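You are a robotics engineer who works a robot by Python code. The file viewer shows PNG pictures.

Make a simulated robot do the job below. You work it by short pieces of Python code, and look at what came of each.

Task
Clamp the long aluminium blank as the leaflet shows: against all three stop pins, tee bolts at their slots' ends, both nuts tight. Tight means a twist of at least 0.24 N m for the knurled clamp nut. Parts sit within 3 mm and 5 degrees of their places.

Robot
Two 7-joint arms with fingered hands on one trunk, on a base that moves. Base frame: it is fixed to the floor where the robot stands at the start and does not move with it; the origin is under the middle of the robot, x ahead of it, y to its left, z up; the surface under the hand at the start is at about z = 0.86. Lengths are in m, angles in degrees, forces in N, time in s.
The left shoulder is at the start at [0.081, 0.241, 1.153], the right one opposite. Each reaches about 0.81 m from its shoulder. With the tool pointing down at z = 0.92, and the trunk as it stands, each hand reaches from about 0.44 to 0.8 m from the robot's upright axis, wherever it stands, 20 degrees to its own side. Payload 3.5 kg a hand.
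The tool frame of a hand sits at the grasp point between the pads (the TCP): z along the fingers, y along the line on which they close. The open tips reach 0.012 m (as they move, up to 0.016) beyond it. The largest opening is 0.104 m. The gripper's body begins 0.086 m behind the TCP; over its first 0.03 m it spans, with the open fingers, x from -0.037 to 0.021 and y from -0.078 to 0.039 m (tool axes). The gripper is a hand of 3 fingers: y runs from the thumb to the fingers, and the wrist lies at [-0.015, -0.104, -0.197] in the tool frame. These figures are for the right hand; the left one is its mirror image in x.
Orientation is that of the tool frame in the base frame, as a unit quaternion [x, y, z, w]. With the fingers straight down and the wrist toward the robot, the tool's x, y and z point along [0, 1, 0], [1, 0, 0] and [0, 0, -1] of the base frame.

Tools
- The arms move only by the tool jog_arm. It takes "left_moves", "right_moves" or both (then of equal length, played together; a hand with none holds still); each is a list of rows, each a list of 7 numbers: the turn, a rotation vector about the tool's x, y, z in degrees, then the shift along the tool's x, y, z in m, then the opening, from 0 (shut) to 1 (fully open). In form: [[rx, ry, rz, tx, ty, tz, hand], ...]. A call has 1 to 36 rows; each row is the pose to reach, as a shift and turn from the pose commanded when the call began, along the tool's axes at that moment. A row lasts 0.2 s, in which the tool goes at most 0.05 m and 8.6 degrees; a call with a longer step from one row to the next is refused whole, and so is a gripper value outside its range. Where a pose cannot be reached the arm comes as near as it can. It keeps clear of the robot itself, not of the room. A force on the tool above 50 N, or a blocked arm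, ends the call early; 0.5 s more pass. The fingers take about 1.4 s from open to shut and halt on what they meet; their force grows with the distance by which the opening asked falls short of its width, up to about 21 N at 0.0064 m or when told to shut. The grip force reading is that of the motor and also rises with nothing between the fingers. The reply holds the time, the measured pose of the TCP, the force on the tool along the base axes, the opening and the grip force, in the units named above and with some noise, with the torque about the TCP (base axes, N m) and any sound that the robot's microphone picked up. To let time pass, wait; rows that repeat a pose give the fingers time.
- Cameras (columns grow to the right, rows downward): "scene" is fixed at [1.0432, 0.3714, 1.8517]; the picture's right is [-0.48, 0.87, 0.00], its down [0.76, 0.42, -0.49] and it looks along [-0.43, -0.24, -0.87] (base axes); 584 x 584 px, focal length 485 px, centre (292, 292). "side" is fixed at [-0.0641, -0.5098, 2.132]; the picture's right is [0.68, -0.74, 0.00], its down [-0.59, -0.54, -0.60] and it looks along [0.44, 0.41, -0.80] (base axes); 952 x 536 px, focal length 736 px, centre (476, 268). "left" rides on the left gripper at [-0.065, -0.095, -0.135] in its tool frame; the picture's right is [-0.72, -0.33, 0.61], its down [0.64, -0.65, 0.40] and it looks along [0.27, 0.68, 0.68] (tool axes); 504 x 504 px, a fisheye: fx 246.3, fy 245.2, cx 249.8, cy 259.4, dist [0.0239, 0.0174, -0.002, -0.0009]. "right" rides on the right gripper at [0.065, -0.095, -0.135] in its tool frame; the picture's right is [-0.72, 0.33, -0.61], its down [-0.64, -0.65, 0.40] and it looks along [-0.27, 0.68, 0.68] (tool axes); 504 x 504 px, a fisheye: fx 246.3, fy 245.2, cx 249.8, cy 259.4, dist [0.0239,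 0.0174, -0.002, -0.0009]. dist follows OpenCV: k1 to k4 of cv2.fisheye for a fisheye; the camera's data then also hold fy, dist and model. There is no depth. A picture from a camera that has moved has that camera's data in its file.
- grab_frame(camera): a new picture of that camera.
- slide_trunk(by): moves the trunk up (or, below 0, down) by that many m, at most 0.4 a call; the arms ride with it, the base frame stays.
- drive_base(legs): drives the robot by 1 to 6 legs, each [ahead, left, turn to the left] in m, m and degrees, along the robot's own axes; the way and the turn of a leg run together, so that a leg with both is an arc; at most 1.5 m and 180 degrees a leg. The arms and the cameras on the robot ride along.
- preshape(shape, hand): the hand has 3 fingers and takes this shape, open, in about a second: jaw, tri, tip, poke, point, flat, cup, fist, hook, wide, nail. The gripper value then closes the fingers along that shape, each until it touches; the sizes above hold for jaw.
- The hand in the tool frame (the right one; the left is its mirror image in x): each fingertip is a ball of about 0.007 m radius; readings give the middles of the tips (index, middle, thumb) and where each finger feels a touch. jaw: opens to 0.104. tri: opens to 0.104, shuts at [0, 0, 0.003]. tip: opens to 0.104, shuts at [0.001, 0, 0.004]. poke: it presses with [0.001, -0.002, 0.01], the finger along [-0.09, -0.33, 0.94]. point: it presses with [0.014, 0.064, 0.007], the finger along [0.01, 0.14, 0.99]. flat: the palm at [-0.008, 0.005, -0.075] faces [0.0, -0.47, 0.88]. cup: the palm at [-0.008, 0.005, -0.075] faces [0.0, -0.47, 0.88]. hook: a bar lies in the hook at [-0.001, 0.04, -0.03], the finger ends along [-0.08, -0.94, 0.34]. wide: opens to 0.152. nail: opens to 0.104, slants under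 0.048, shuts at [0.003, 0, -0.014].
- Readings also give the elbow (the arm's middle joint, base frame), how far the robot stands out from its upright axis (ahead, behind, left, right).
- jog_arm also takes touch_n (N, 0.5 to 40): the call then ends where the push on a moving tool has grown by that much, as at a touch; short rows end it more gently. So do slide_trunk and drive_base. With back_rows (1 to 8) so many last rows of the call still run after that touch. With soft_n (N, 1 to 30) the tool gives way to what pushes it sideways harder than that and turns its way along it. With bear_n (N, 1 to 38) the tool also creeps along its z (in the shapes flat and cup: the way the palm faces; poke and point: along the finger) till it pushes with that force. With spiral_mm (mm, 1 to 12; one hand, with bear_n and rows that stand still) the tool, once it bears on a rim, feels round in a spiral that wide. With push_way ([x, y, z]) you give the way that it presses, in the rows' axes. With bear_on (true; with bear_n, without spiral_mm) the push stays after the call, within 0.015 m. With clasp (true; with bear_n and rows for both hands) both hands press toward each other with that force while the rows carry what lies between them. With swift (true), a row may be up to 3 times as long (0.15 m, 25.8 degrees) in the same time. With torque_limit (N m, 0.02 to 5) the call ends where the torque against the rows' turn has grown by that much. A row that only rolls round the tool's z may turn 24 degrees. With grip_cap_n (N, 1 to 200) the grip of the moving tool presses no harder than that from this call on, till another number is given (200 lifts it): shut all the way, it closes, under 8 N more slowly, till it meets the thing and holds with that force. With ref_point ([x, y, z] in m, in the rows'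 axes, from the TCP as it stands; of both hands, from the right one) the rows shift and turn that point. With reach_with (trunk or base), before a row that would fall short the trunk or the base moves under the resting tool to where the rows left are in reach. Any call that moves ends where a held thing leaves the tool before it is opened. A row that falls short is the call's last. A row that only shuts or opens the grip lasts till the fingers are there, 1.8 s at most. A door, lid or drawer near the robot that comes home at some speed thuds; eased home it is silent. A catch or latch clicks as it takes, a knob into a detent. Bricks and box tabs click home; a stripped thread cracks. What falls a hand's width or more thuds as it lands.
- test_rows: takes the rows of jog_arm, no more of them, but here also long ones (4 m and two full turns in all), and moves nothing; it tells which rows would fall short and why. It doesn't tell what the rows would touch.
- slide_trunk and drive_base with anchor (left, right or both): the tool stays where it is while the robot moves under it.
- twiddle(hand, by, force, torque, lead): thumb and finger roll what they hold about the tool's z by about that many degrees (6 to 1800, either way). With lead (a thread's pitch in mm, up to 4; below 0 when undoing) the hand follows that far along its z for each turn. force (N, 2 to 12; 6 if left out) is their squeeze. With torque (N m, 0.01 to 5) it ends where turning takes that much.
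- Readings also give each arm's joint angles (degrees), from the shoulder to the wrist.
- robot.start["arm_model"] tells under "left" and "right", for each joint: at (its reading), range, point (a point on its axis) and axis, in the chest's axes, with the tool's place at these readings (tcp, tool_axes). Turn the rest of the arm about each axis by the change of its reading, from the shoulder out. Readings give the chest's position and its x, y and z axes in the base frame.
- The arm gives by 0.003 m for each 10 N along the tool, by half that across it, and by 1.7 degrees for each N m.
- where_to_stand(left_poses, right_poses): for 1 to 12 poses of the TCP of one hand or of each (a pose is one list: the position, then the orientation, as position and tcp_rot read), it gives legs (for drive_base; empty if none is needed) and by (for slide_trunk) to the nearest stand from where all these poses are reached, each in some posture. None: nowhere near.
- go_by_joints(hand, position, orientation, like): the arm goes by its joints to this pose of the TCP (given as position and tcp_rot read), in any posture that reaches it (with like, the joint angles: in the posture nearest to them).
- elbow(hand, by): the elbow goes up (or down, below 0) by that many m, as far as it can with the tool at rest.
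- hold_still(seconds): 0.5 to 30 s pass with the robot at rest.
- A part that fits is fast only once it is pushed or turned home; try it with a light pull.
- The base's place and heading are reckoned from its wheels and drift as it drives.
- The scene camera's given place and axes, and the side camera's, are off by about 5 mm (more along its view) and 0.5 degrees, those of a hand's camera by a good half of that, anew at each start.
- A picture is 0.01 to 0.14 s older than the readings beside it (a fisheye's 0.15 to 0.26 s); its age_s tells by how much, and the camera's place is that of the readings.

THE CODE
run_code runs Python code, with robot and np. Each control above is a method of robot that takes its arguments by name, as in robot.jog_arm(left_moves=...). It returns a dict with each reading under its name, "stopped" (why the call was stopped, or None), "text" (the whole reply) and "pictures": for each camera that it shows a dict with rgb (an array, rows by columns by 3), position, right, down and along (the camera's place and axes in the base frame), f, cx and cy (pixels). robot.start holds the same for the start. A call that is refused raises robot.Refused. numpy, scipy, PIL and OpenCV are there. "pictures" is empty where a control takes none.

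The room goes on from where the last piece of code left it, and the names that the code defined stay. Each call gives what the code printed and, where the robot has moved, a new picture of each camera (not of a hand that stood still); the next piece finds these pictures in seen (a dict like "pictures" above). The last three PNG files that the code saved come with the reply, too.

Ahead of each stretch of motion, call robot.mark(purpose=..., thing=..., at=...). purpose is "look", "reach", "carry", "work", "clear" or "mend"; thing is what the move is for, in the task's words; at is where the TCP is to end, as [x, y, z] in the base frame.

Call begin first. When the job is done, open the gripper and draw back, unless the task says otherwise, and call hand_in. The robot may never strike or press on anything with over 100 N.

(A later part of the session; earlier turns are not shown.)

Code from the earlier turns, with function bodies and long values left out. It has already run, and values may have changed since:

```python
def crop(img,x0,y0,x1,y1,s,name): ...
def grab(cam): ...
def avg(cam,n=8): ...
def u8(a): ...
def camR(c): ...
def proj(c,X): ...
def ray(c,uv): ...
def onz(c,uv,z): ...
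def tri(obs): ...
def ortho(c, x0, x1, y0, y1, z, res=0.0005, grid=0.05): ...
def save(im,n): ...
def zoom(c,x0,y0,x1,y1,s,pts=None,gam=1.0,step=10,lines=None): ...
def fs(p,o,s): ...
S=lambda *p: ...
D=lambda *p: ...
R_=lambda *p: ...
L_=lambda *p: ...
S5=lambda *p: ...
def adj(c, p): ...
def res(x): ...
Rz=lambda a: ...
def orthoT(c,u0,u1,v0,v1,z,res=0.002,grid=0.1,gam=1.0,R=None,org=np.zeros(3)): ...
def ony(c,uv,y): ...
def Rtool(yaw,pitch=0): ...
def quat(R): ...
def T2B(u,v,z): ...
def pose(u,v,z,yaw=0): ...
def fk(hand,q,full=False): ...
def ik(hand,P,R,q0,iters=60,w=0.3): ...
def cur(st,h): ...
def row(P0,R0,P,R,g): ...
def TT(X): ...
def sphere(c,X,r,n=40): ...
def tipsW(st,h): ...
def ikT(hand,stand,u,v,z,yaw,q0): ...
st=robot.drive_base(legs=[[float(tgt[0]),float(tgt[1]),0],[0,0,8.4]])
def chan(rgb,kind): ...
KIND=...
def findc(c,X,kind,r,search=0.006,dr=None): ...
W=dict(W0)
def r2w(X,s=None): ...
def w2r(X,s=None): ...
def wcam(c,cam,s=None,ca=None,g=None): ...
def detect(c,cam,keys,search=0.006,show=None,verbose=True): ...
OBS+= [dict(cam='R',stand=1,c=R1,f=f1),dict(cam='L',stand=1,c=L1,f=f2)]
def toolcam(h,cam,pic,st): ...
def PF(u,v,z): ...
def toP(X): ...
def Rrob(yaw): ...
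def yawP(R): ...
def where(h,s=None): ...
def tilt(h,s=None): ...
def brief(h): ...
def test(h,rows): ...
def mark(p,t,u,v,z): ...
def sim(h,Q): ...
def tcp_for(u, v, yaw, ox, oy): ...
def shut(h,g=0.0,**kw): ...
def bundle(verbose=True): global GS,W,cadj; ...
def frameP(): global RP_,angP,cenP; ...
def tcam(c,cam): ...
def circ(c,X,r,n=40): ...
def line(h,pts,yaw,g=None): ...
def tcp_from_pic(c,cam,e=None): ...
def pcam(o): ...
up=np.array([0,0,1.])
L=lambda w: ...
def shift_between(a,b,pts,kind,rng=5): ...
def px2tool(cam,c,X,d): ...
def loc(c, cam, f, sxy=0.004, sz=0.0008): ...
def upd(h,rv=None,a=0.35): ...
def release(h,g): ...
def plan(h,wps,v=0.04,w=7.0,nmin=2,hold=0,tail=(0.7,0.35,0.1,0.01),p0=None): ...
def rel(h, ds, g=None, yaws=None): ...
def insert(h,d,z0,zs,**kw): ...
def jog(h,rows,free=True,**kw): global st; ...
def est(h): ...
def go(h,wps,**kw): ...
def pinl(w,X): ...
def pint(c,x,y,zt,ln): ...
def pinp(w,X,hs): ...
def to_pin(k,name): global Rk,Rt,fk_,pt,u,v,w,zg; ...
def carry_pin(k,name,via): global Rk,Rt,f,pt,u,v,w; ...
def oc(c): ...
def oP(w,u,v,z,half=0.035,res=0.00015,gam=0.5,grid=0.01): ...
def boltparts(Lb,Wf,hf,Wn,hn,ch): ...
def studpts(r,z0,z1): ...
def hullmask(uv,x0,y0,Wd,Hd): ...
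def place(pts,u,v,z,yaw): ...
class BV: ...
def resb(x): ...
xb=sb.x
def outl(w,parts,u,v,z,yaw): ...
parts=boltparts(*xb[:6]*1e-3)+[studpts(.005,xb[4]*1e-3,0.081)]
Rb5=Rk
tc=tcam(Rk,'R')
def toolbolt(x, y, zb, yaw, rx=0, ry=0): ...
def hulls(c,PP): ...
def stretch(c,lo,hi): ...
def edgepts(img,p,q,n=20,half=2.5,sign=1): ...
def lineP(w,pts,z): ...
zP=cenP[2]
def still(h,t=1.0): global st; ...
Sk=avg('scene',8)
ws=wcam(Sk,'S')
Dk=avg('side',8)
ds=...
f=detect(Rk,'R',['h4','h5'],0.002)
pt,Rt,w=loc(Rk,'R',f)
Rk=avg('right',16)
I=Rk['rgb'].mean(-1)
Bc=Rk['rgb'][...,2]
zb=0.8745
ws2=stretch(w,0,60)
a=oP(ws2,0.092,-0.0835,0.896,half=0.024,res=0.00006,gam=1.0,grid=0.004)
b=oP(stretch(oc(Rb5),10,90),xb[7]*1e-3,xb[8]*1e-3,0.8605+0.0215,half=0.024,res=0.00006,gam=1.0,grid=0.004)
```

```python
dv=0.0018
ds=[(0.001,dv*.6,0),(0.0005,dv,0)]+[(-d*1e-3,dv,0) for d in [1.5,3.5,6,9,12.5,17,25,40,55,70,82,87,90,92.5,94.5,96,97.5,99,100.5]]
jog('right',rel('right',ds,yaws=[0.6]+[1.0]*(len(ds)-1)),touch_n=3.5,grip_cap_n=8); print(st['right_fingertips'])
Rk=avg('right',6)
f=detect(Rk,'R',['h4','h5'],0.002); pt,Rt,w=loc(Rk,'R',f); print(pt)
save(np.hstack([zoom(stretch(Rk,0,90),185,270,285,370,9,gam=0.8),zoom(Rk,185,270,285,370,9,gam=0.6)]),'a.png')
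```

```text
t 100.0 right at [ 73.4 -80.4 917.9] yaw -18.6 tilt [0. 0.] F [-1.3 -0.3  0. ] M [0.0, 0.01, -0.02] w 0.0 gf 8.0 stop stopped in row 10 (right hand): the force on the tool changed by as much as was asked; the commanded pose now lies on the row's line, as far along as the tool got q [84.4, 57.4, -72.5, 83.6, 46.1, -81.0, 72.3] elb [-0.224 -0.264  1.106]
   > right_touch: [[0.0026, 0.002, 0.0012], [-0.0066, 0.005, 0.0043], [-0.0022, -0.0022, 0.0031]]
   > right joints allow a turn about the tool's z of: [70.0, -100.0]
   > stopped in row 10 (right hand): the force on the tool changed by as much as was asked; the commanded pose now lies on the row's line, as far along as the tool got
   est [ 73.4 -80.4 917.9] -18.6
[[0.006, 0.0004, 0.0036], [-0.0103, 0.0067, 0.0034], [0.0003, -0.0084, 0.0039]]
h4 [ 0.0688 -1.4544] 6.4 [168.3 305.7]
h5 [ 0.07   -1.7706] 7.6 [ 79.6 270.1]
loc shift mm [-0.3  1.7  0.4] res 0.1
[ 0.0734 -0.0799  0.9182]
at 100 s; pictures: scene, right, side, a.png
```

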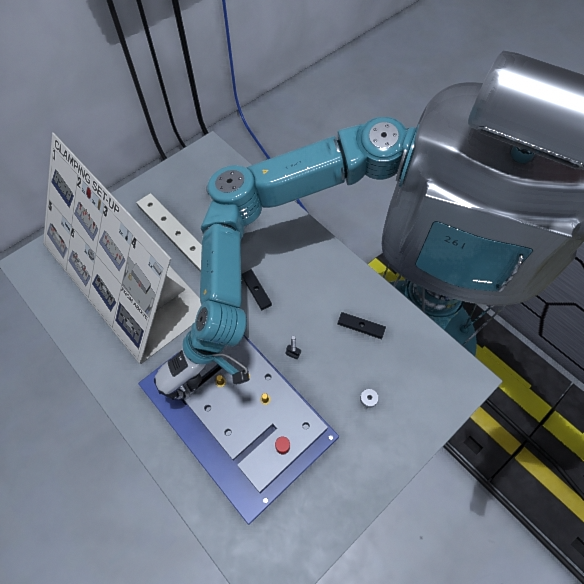

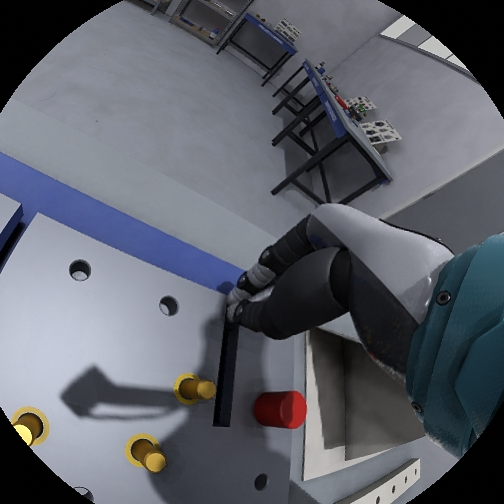

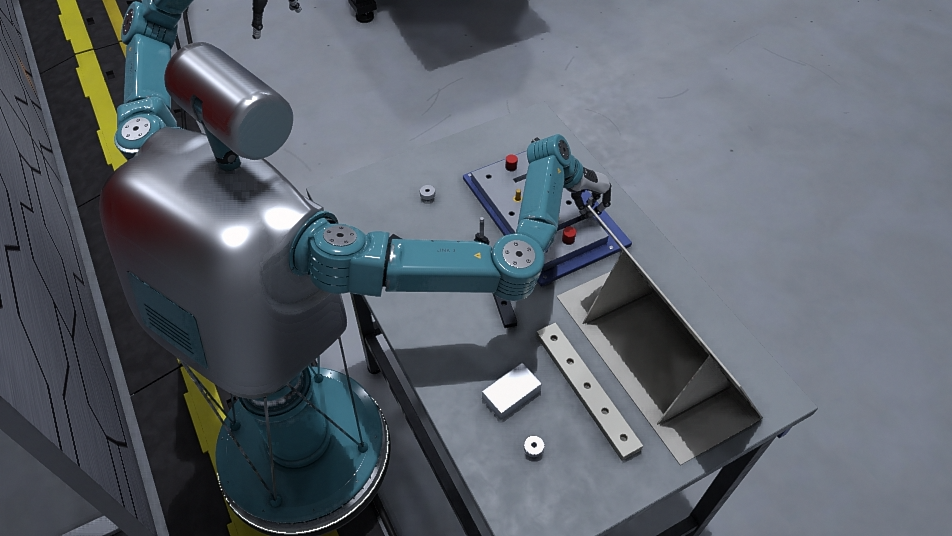

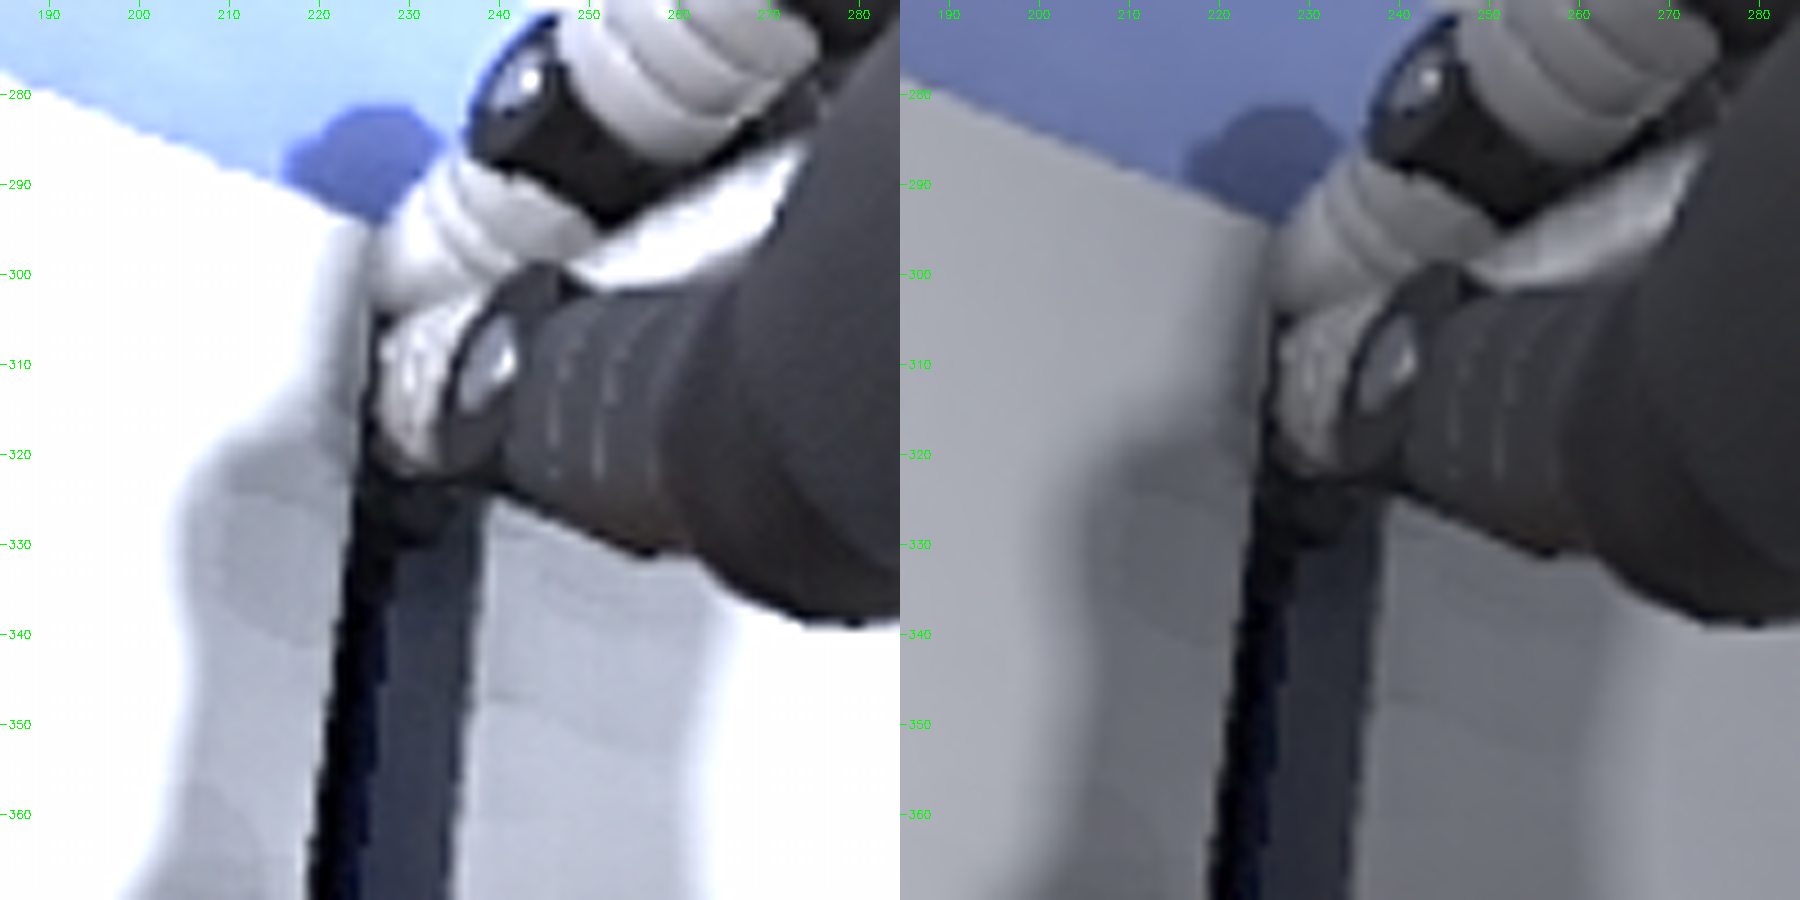

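```python
dz=0.0008; dv=0.0003
ds=[(0.0005,dv,dz)]+[(-d*1e-3,dv,dz) for d in [1.5,4,8,12,16,20,24,28,32,36,40,44,48,52,56,60,63,66,68.5,70.5,72,73.5,75,76.5]]
jog('right',rel('right',ds),touch_n=4,grip_cap_n=8); print(st['right_fingertips'])
Rk=avg('right',6)
f=detect(Rk,'R',['h4','h5'],0.002); pt,Rt,w=loc(Rk,'R',f); print(pt)
save(np.hstack([zoom(stretch(Rk,0,90),185,270,285,370,9,gam=0.8),zoom(Rk,185,270,285,370,9,gam=0.6)]),'a.png')
```

```text
t 105.3 right at [ -1.7 -80.5 918.9] yaw -18.6 tilt [ 0.08 -0.08] F [0.7 0.4 0. ] M [-0.01, 0.03, 0.01] w 0.0007 gf 5.7 stop None q [80.5, 66.0, -71.2, 105.8, 45.7, -88.7, 83.6] elb [-0.245 -0.302  1.105]
   > right_touch: [[0.0009, 0.0029, 0.0015], [-0.0078, 0.0057, 0.0039], [-0.0017, -0.002, 0.002]]
   > right joints allow a turn about the tool's z of: [120.0, -160.0]
   est [ -2.5 -80.2 918.8] -18.6
[[0.0061, 0.0026, 0.0029], [-0.0126, 0.0067, 0.0028], [0.0002, -0.008, 0.0024]]
h4 [-0.0603 -0.7592] 5.4 [190.9 224.2]
h5 [-0.2486 -1.1394] 6.0 [122.7 189.7]
loc shift mm [-0.3  1.   0.4] res 0.14
[-0.0013 -0.0796  0.9179]
at 105 s; pictures: scene, right, side, a.png
```

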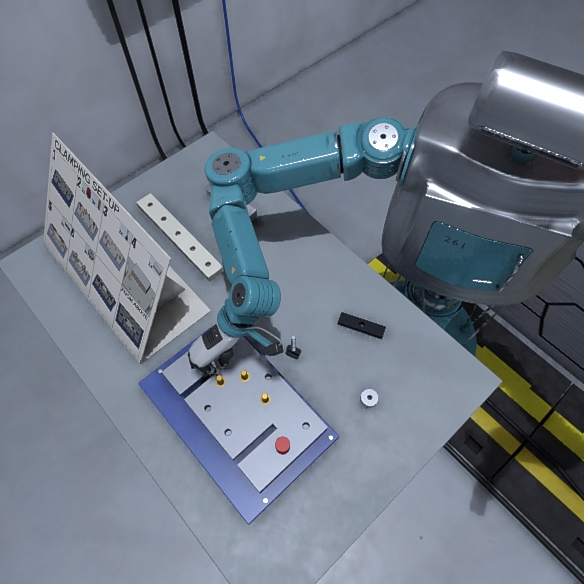

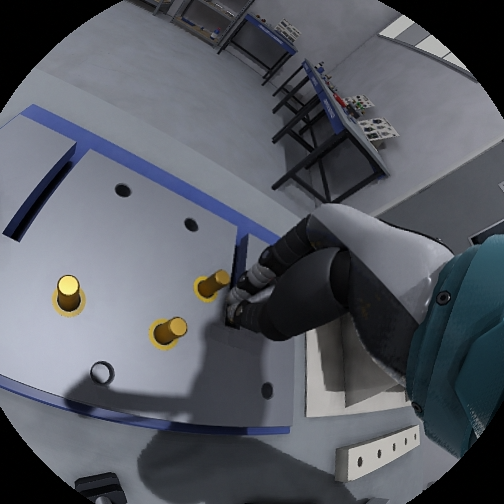

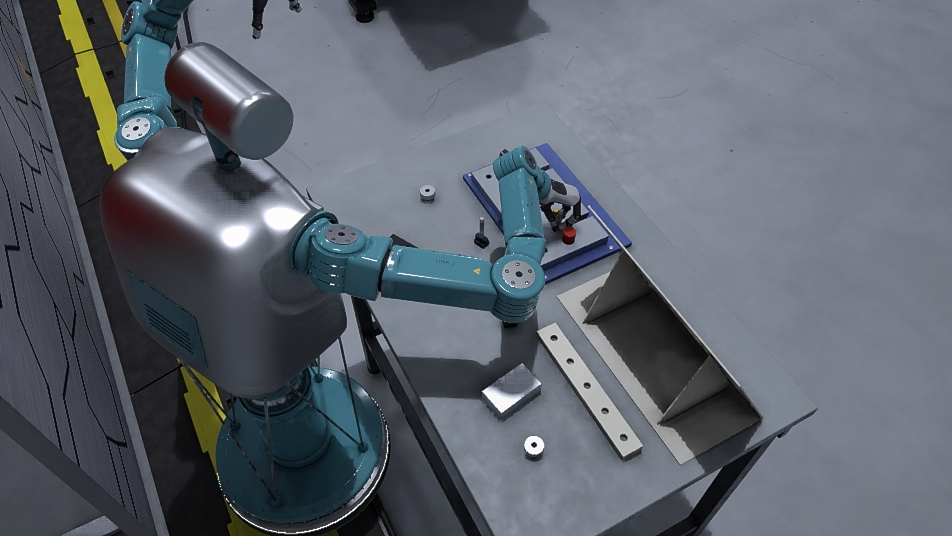

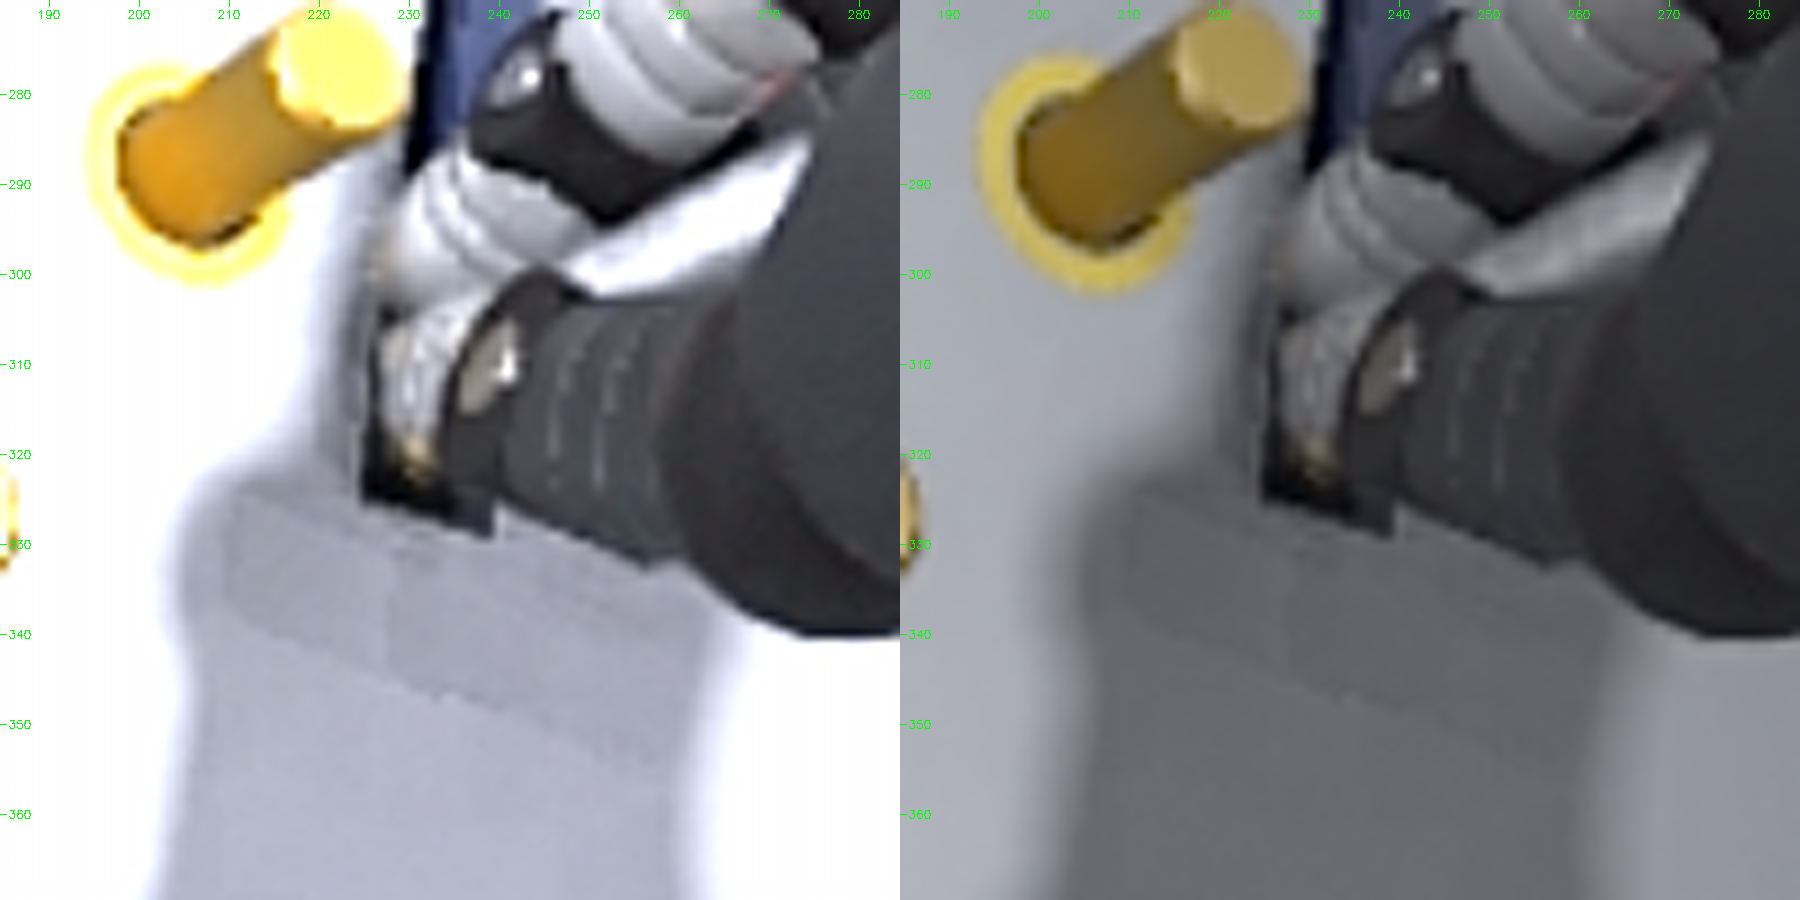

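```python
jog('right',rel('right',[(-d*1e-3,0,0) for d in [0.8,1.6,2.4,3.2,4,4.8,5.6,6.4]]),touch_n=3,grip_cap_n=8); print(st['right_fingertips'])
```

```text
t 106.5 right at [ -2.1 -80.6 918.9] yaw -18.6 tilt [ 0.08 -0.08] F [ 2.   0.5 -0.7] M [0.01, 0.0, 0.0] w 0.0004 gf 7.5 stop stopped in row 4 (right hand): the force on the tool changed by as much as was asked; the commanded pose now lies on the row's line, as far along as the tool got q [80.5, 66.0, -71.1, 105.8, 45.7, -88.8, 83.6] elb [-0.245 -0.302  1.105]
   > right_touch: [[0.0023, 0.0029, 0.0021], [-0.0069, 0.005, 0.0043], [-0.0021, -0.001, 0.0018]]
   > right joints allow a turn about the tool's z of: [120.0, -160.0]
   > stopped in row 4 (right hand): the force on the tool changed by as much as was asked; the commanded pose now lies on the row's line, as far along as the tool got
   est [ -2.1 -80.6 918.9] -18.6
[[0.0057, 0.0004, 0.0035], [-0.0105, 0.0082, 0.0044], [0.0002, -0.0072, 0.0024]]
at 107 s; pictures: scene, side
```

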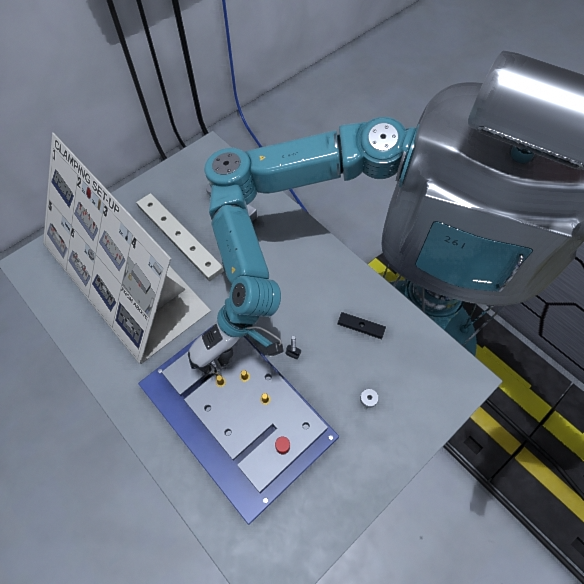

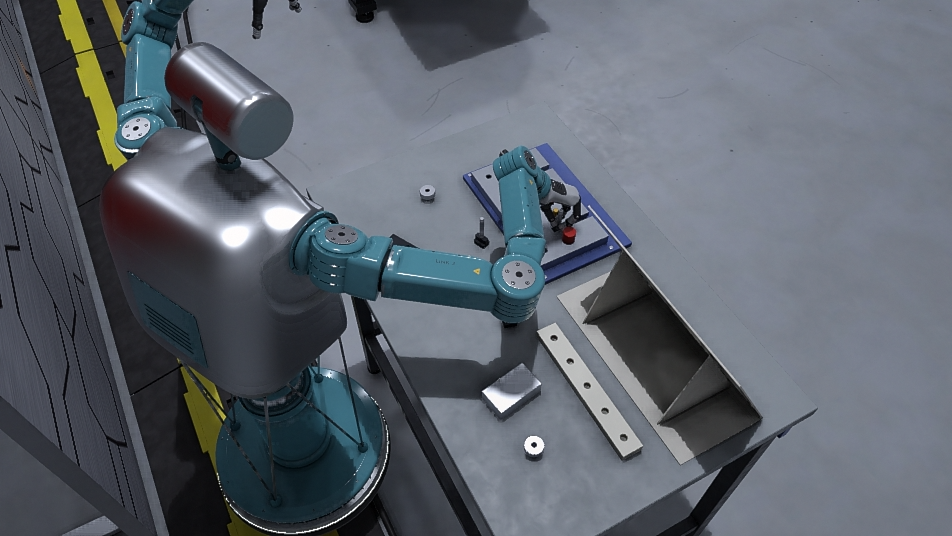

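```python
bLp=np.array([xb[10],xb[11]])*1e-3; aL=113.0
pg=est('right')
for yL in (-45,-50,-55):
    u,v=tcp_for(bLp[0],bLp[1],yL,-0.0024,-0.0003)
    wps=[(pg[0],pg[1],0.972,-18.6,.22),(-0.07,-0.055,0.985,(yL-18.6)/2,.26),(u,v,0.966,yL,.28),(u,v,0.9045,yL,.28)]
    rows,Q=plan('right',wps,p0=pg,tail=(0.7,0.45,0.25,0.1,0.01),hold=2); test('right',rows)
    if yL==-50: sim('right',Q[::2]); print(Q); sim('right',np.array([(-0.05,0.05,0.99,-10,0),(0.105,0.084,0.97,17,0),(0.105,0.084,0.92,17,0),(0,0.084,0.92,17,0)]))
```

```text
14 rows: every row is in reach
14 rows: every row is in reach
[ 83.  66. -71. 106.  47. -91.  83.] 0.0 elb [-0.245 -0.303  1.111] wr [-0.106 -0.062  1.134] 0.394
[  89.   64.  -70.  111.   51. -103.   89.] 0.0 elb [-0.237 -0.294  1.126] wr [-0.129 -0.042  1.179] 0.377
[ 100.   59.  -82.  119.   60. -115.  116.] 0.0062 elb [-0.222 -0.268  1.148] wr [-0.181  0.007  1.181] 0.344
[ 113.   49. -102.  124.   77. -115.  147.] 0.0024 elb [-0.207 -0.221  1.189] wr [-0.23   0.056  1.16 ] 0.325
[ 110.   48. -108.  123.   72. -110.  150.] 0.0 elb [-0.203 -0.216  1.175] wr [-0.23   0.056  1.116] 0.326
[ 109.   48. -110.  123.   71. -109.  151.] 0.0 elb [-0.202 -0.214  1.171] wr [-0.23   0.056  1.102] 0.328
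[[ -0.0021  -0.0806   0.9363 -18.5709   0.073 ]
 [ -0.0021  -0.0806   0.9691 -18.5928   0.2093]
 [ -0.0275  -0.0714   0.9816 -24.6682   0.2467]
 [ -0.0569  -0.0604   0.9846 -31.423    0.2559]
 [ -0.0891  -0.0461   0.984  -38.1776   0.2658]
 [ -0.1232  -0.0288   0.979  -44.7576   0.2741]
 [ -0.1511  -0.014    0.9628 -50.       0.28  ]
 [ -0.1511  -0.014    0.9358 -50.       0.28  ]
 [ -0.1511  -0.014    0.9184 -50.       0.28  ]
 [ -0.1511  -0.014    0.9087 -50.       0.28  ]
 [ -0.1511  -0.014    0.9049 -50.       0.28  ]
 [ -0.1511  -0.014    0.9045 -50.       0.28  ]]
[  92.   48.  -71.  108.   50. -105.   86.] 0.0 elb [-0.203 -0.215  1.122] wr [-0.155  0.053  1.187] 0.388
[ 94.  36. -72.  60.  58. -69.  34.] 0.0 elb [-0.192 -0.151  1.126] wr [0.01  0.039 1.167] 0.532
[ 89.  36. -73.  59.  56. -63.  36.] 0.0 elb [-0.194 -0.152  1.103] wr [0.01  0.039 1.117] 0.532
[ 85.  48. -74.  95.  50. -75.  58.] 0.0 elb [-0.207 -0.217  1.096] wr [-0.095  0.039  1.117] 0.435
15 rows: every row is in reach
at 107 s; pictures: scene, side
```

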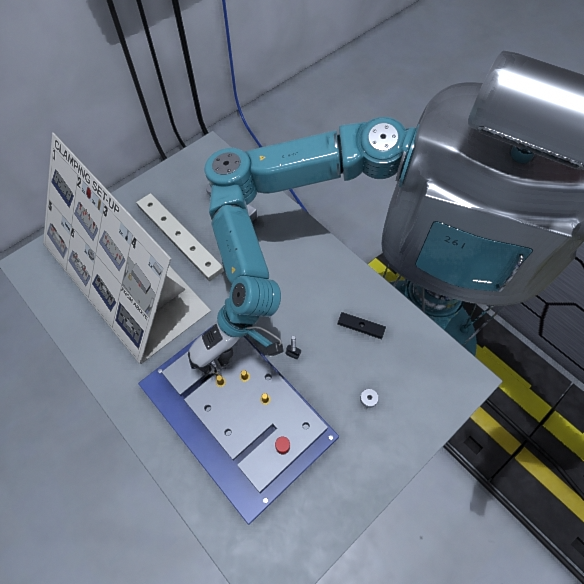

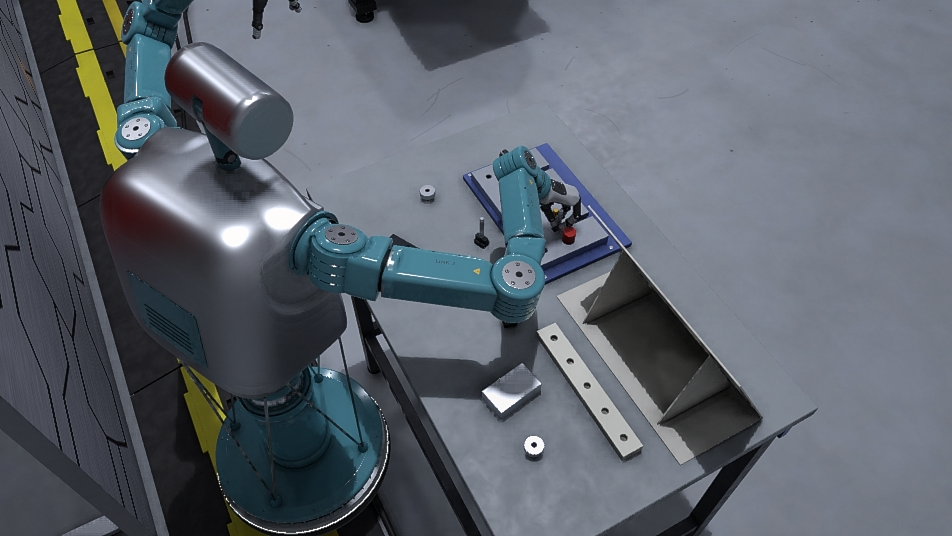

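```python
mark('clear','right tee bolt',pg[0],pg[1],0.972)
release('right',0.2)
yL=-47.0; u,v=tcp_for(bLp[0],bLp[1],yL,-0.0024,-0.0003); pg=est('right')
mark('reach','left tee bolt',u,v,0.9025)
go('right',[(pg[0],pg[1],0.974,-18.6,.22),(-0.07,-0.055,0.981,-30,.26),(u,v,0.966,yL,.28),(u,v,0.9025,yL,.28)],tail=(0.7,0.45,0.25,0.1,0.01),hold=2,v=0.03)
print(u,v)
Rk=avg('right',6); Rc1=Rk
f=detect(Rk,'R',['h2','h3','yC','scr2','h5'],0.002,'b.png')
save(zoom(Rk,190,270,290,350,10,gam=0.6,lines=hulls(tc,toolbolt(-.0024,-.0003,.0435,aL-180-yL))),'a.png')
```

```text
t 108.0 right at [ -2.7 -78.8 918.1] yaw -18.6 tilt [0. 0.] F [-0.3  0.6 -0.6] M [-0.01, 0.05, 0.0] w 0.0199 gf 0.1 stop None q [80.4, 66.0, -71.1, 105.9, 45.8, -88.8, 83.7] elb [-0.245 -0.302  1.105]
   > left_mean force: [0.0, -0.17, 0.11]
   > right_mean force: [0.66, 0.03, 0.1]
   > right joints allow a turn about the tool's z of: [120.0, -160.0]
   est [ -2.2 -80.  918.7] -18.6
16 rows: every row is in reach
t 111.3 right at [-151.1  -13.3  900.9] yaw -47.0 tilt [ 0.16 -0.04] F [-0.   0.3  0.1] M [-0.01, 0.04, 0.01] w 0.0268 gf 0.0 stop None q [114.1, 47.2, -116.2, 124.4, 70.5, -103.9, 150.3] elb [-0.204 -0.211  1.185]
   > left_mean force: [-0.08, 0.16, -0.07]
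   > right_mean force: [-0.14, -0.3, 0.32]
   > right joints allow a turn about the tool's z of: [30.0, -300.0]
   est [-151.1  -13.6  901.8] -47.0
-0.15112557090089818 -0.01388316098519377
h2 [-1.0428 -0.1937] 5.1 [197.4 209.1]
h3 [-1.391  -0.1002] 6.8 [ 29.4 188.5]
yC [-1.0428 -0.1937] 5.1 [154.9 170.8]
scr2 [1.2534 3.009 ] 0.5 [-39.4 241.2]
h5 [-1.423  -0.0055] 3.9 [145.1 104.9]
at 111 s; pictures: scene, right, side, b.png, a.png
```

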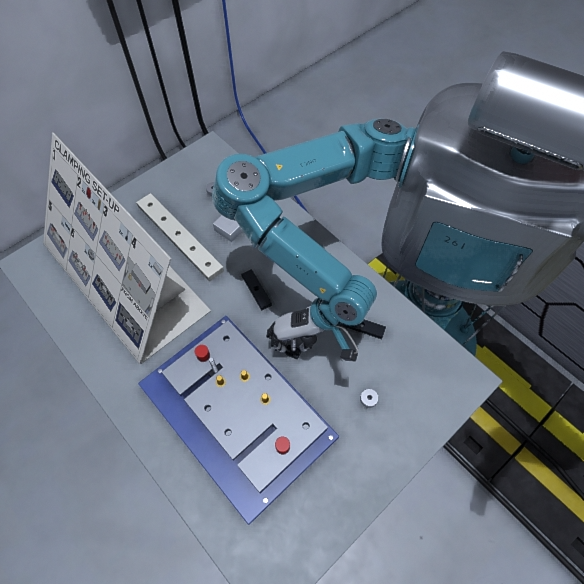

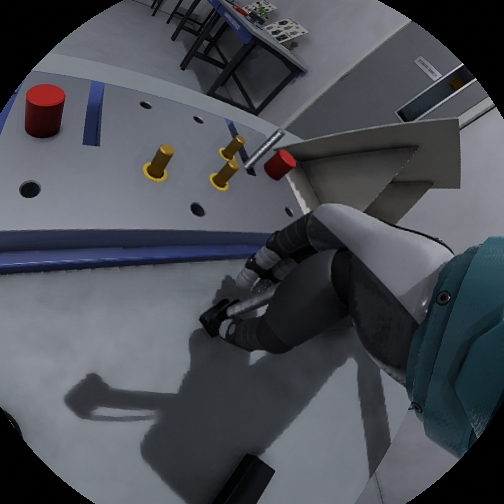

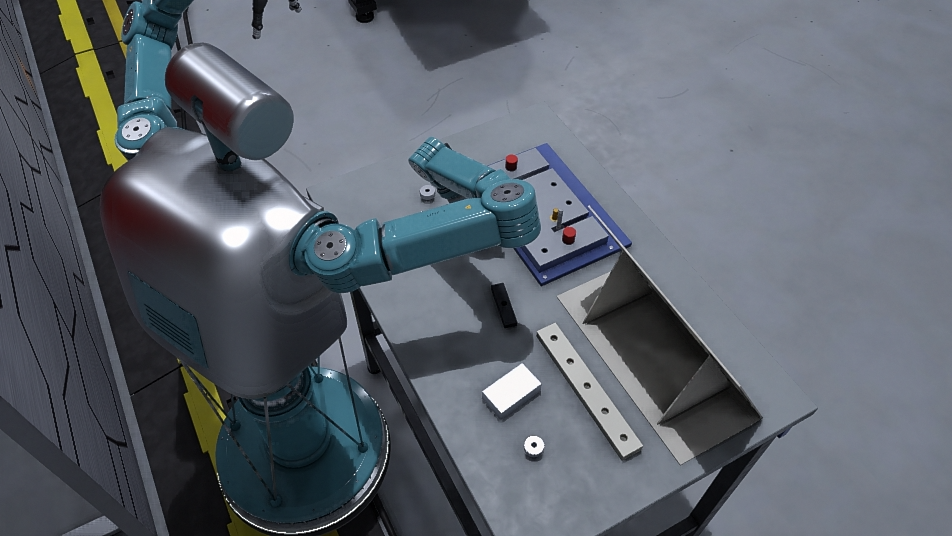

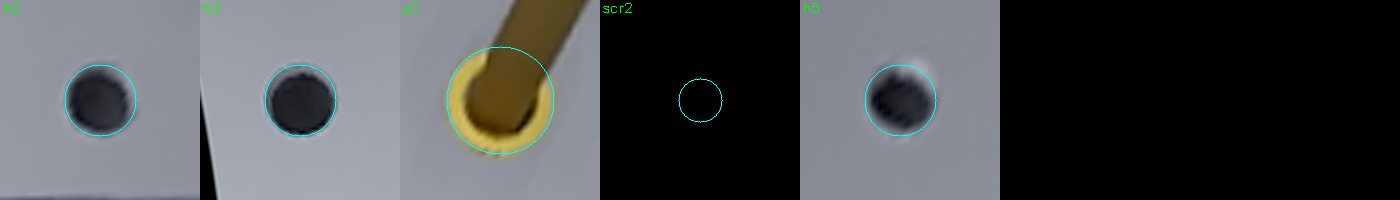

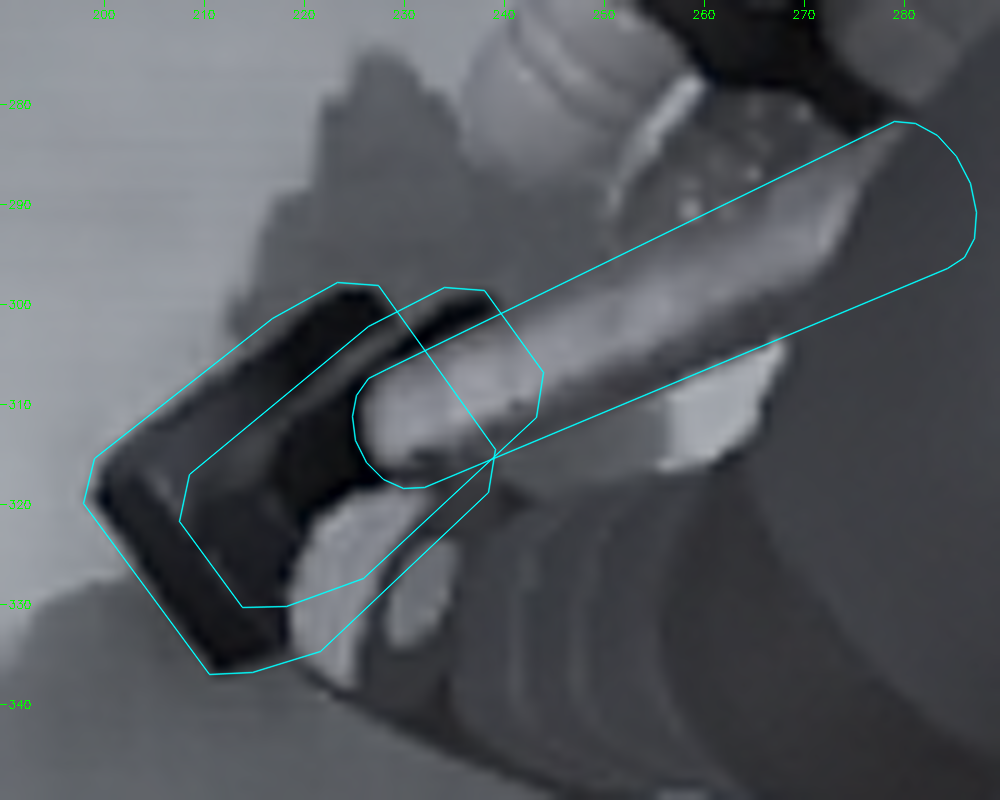

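```python
OBS.append(dict(cam='R',stand=1,c=Rk,f={k:f[k] for k in ['h3','yC']}))
jog('right',[[0,0,0,0,0,0,0]],grip_cap_n=8); print(st['right_fingertips'])
Rc2=avg('right',6)
assert len(st.get('right_touch',[]))==3
yP=20.0
u,v=tcp_for(0.107,0.0838,yP,-0.0028,-0.0003)
mark('carry','left tee bolt',u,v,0.916)
pg=est('right')
r0=rel('right',[(0,0,0.001),(0,0,0.005),(0,0,0.014)])
rows,Q=plan('right',[(pg[0]+0.006,pg[1]+0.006,0.945,yL+3,0),(-0.105,0.04,0.978,-24,0),(-0.01,0.08,0.983,2,0),(0.08,v,0.972,17,0),(u,v,0.952,yP,0),(u,v,0.928,yP,0)],p0=pg+[0,0,0.014],hold=2,v=0.03,w=6,tail=(0.7,0.45,0.25,0.1,0.01))
base=np.array(r0[-1]); rows=r0+[list(r[:3])+list(np.array(r[3:6])+base[3:6])+[0] for r in rows]
print(Q)
assert test('right',rows); jog('right',rows,grip_cap_n=8); print(u,v,st['right_fingertips'])
Rk=avg('right',12)
f=detect(Rk,'R',['h4','h5','h3','yC'],0.002,'b.png')
save(np.hstack([zoom(Rc2,190,270,290,370,9,gam=0.6,lines=hulls(tc,toolbolt(-.0026,-.0003,.0435,-20))),zoom(stretch(Rk,0,120),180,270,280,370,9,gam=0.7,lines=hulls(tc,toolbolt(-.0026,-.0003,.0435,-20)))]),'a.png')
```

```text
t 113.1 right at [-150.9  -13.3  900.6] yaw -47.0 tilt [ 0.16 -0.04] F [0.9 0.4 0.4] M [0.0, 0.03, 0.01] w 0.0017 gf 5.7 stop None q [114.1, 47.2, -116.2, 124.4, 70.5, -103.9, 150.3] elb [-0.204 -0.211  1.185]
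   > left_mean force: [-0.06, -0.12, -0.07]
   > right_mean force: [-0.09, 0.06, 0.08]
   > right_touch: [[0.0019, 0.004, 0.0037], [-0.0056, 0.0044, 0.0043], [-0.0005, -0.0034, 0.0027]]
   > right joints allow a turn about the tool's z of: [30.0, -300.0]
   est [-151.1  -13.5  901.4] -47.0
[[0.0062, 0.0069, 0.0036], [-0.0111, 0.005, 0.0038], [0.0003, -0.0082, 0.004]]
[[ -0.1491  -0.0117   0.9285 -46.041    0.    ]
 [ -0.1421  -0.0041   0.9507 -42.457    0.    ]
 [ -0.1312   0.0108   0.9647 -36.5063   0.    ]
 [ -0.1198   0.0256   0.9731 -30.5556   0.    ]
 [ -0.1065   0.0388   0.9778 -24.6049   0.    ]
 [ -0.09     0.0501   0.9797 -18.6544   0.    ]
 [ -0.0703   0.0609   0.9812 -12.7038   0.    ]
 [ -0.0479   0.0704   0.9823  -6.7532   0.    ]
 [ -0.0229   0.0777   0.9829  -0.8025   0.    ]
 [  0.0055   0.0819   0.9826   5.0923   0.    ]
 [  0.035    0.0846   0.98    10.3043   0.    ]
 [  0.0643   0.0862   0.9755  14.8516   0.    ]
 [  0.0926   0.0865   0.9668  18.501    0.    ]
 [  0.1063   0.0865   0.9521  19.9999   0.    ]
 [  0.1063   0.0865   0.9387  20.       0.    ]
 [  0.1063   0.0865   0.9313  20.       0.    ]
 [  0.1063   0.0865   0.9283  20.       0.    ]
 [  0.1063   0.0865   0.928   20.       0.    ]]
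23 rows: every row is in reach
t 117.8 right at [106.8  86.3 927.2] yaw 20.1 tilt [0. 0.] F [-0.3 -0.2 -0.4] M [0.01, 0.03, 0.0] w 0.0 gf 7.7 stop None q [106.9, 35.8, -108.2, 58.5, 80.2, -49.2, 37.9] elb [-0.19  -0.148  1.166]
   > left_mean force: [0.1, -0.08, 0.11]
   > right_mean force: [-0.14, -0.27, -1.39]
   > right_touch: [[0.002, 0.0038, 0.0041], [-0.0063, 0.0043, 0.0044], [-0.0017, -0.0021, 0.0031]]
   > right joints allow a turn about the tool's z of: [60.0, -40.0]
   est [106.6  86.4 927.6] 20.0
0.10632425138492389 0.08653374538119825 [[0.0065, 0.0058, 0.004], [-0.0111, 0.005, 0.0038], [0.0004, -0.0084, 0.0023]]
h4 [ 0.7357 -2.1792] 5.4 [273.4 448.9]
h5 [ 0.6385 -1.5787] 4.1 [227.7 400.5]
h3 [-0.0622 -0.2848] 3.6 [  0.9 404.8]
yC [-0.627  -1.4254] 3.9 [136.6 498.3]
at 118 s; pictures: scene, right, side, b.png, a.png
```

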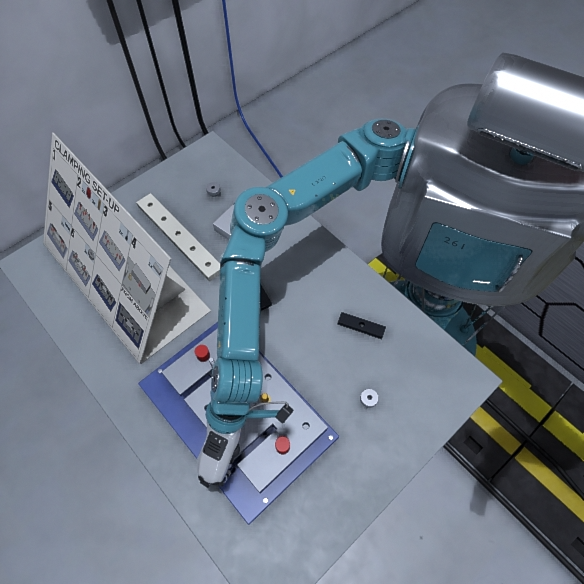

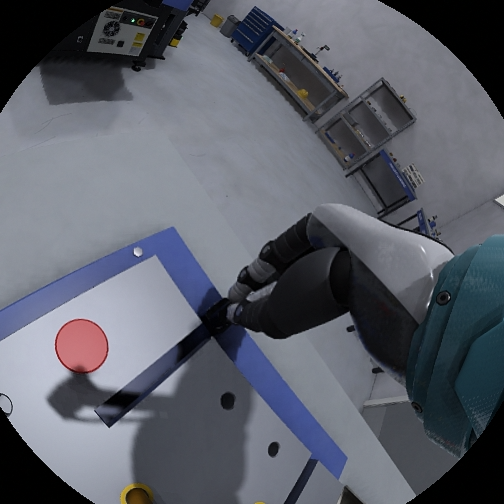

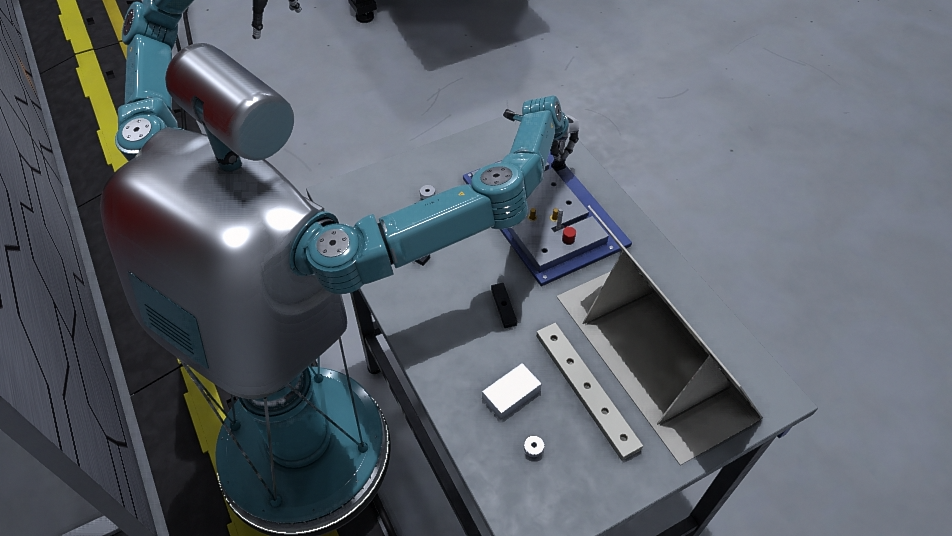

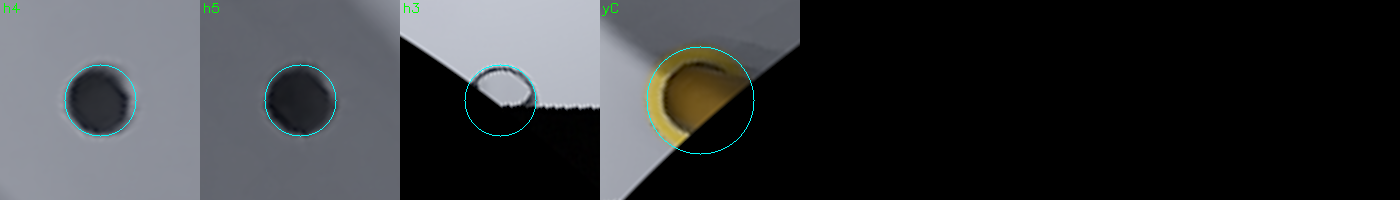

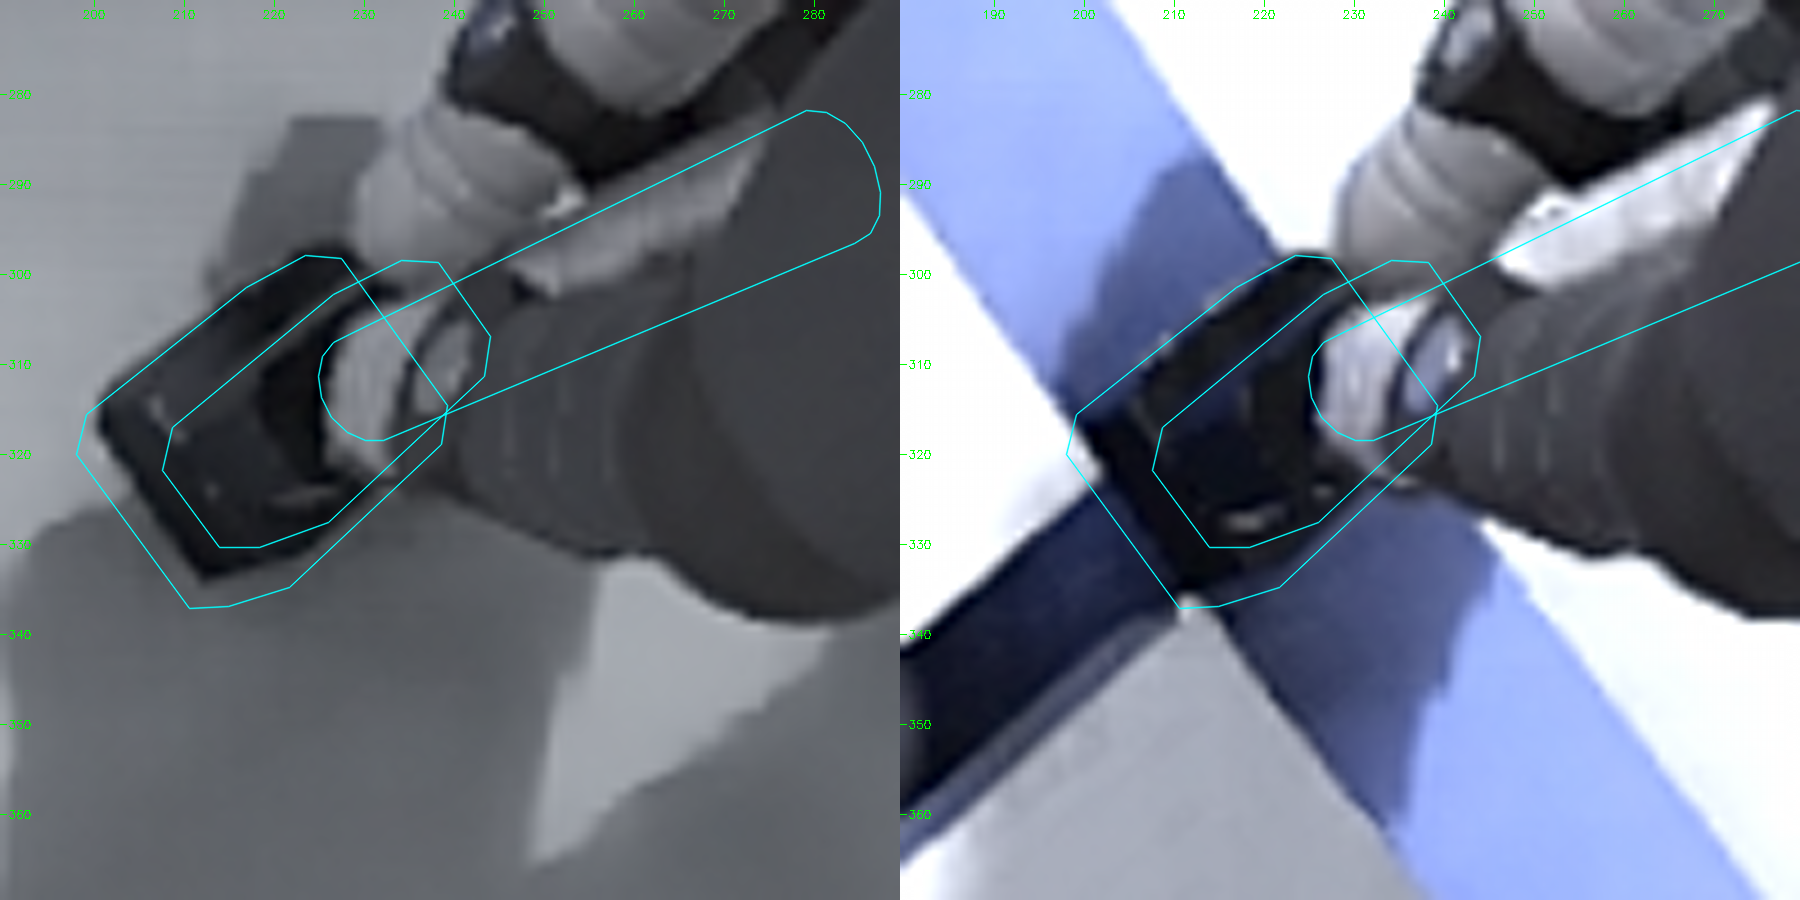

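```python
f={k:f[k] for k in ['h4','h5']}
W['postL']=W['redL']+0.0285*up; KIND['postL']=('r',.0132)
f.update(detect(Rk,'R',['scr2'] if False else [],0.002))
pt,Rt,w=loc(Rk,'R',f); print(pt,est('right'))
I=Rk['rgb'].mean(-1); Bc=Rk['rgb'][...,2]
print('slot L',lineP(w,edgepts(I,(160,358.5),(197,326.8),sign=0),zP),'slot R',lineP(w,edgepts(I,(172,371),(208,338.5),sign=0,half=1.8),zP))
zb=pt[2]-0.0405
ws2=stretch(w,0,80)
a=oP(ws2,0.098,0.0838,zb+0.009,half=0.03,res=0.00007,gam=0.9,grid=0.004)
b=oP(stretch(w,0,160),0.098,0.0838,zP,half=0.03,res=0.00007,gam=0.7,grid=0.004)
save(np.hstack([a,b]),'a.png')
```

```text
loc shift mm [-0.4  1.4 -0.5] res 0.18
[0.105  0.0875 0.929 ] [0.1066 0.0864 0.9276]
slot L (array([ 58.62,  92.13, 899.54]), 0.07, 0.07) slot R (array([ 60.15,  78.42, 899.54]), 0.24, 0.05)
at 118 s; pictures: a.png
```

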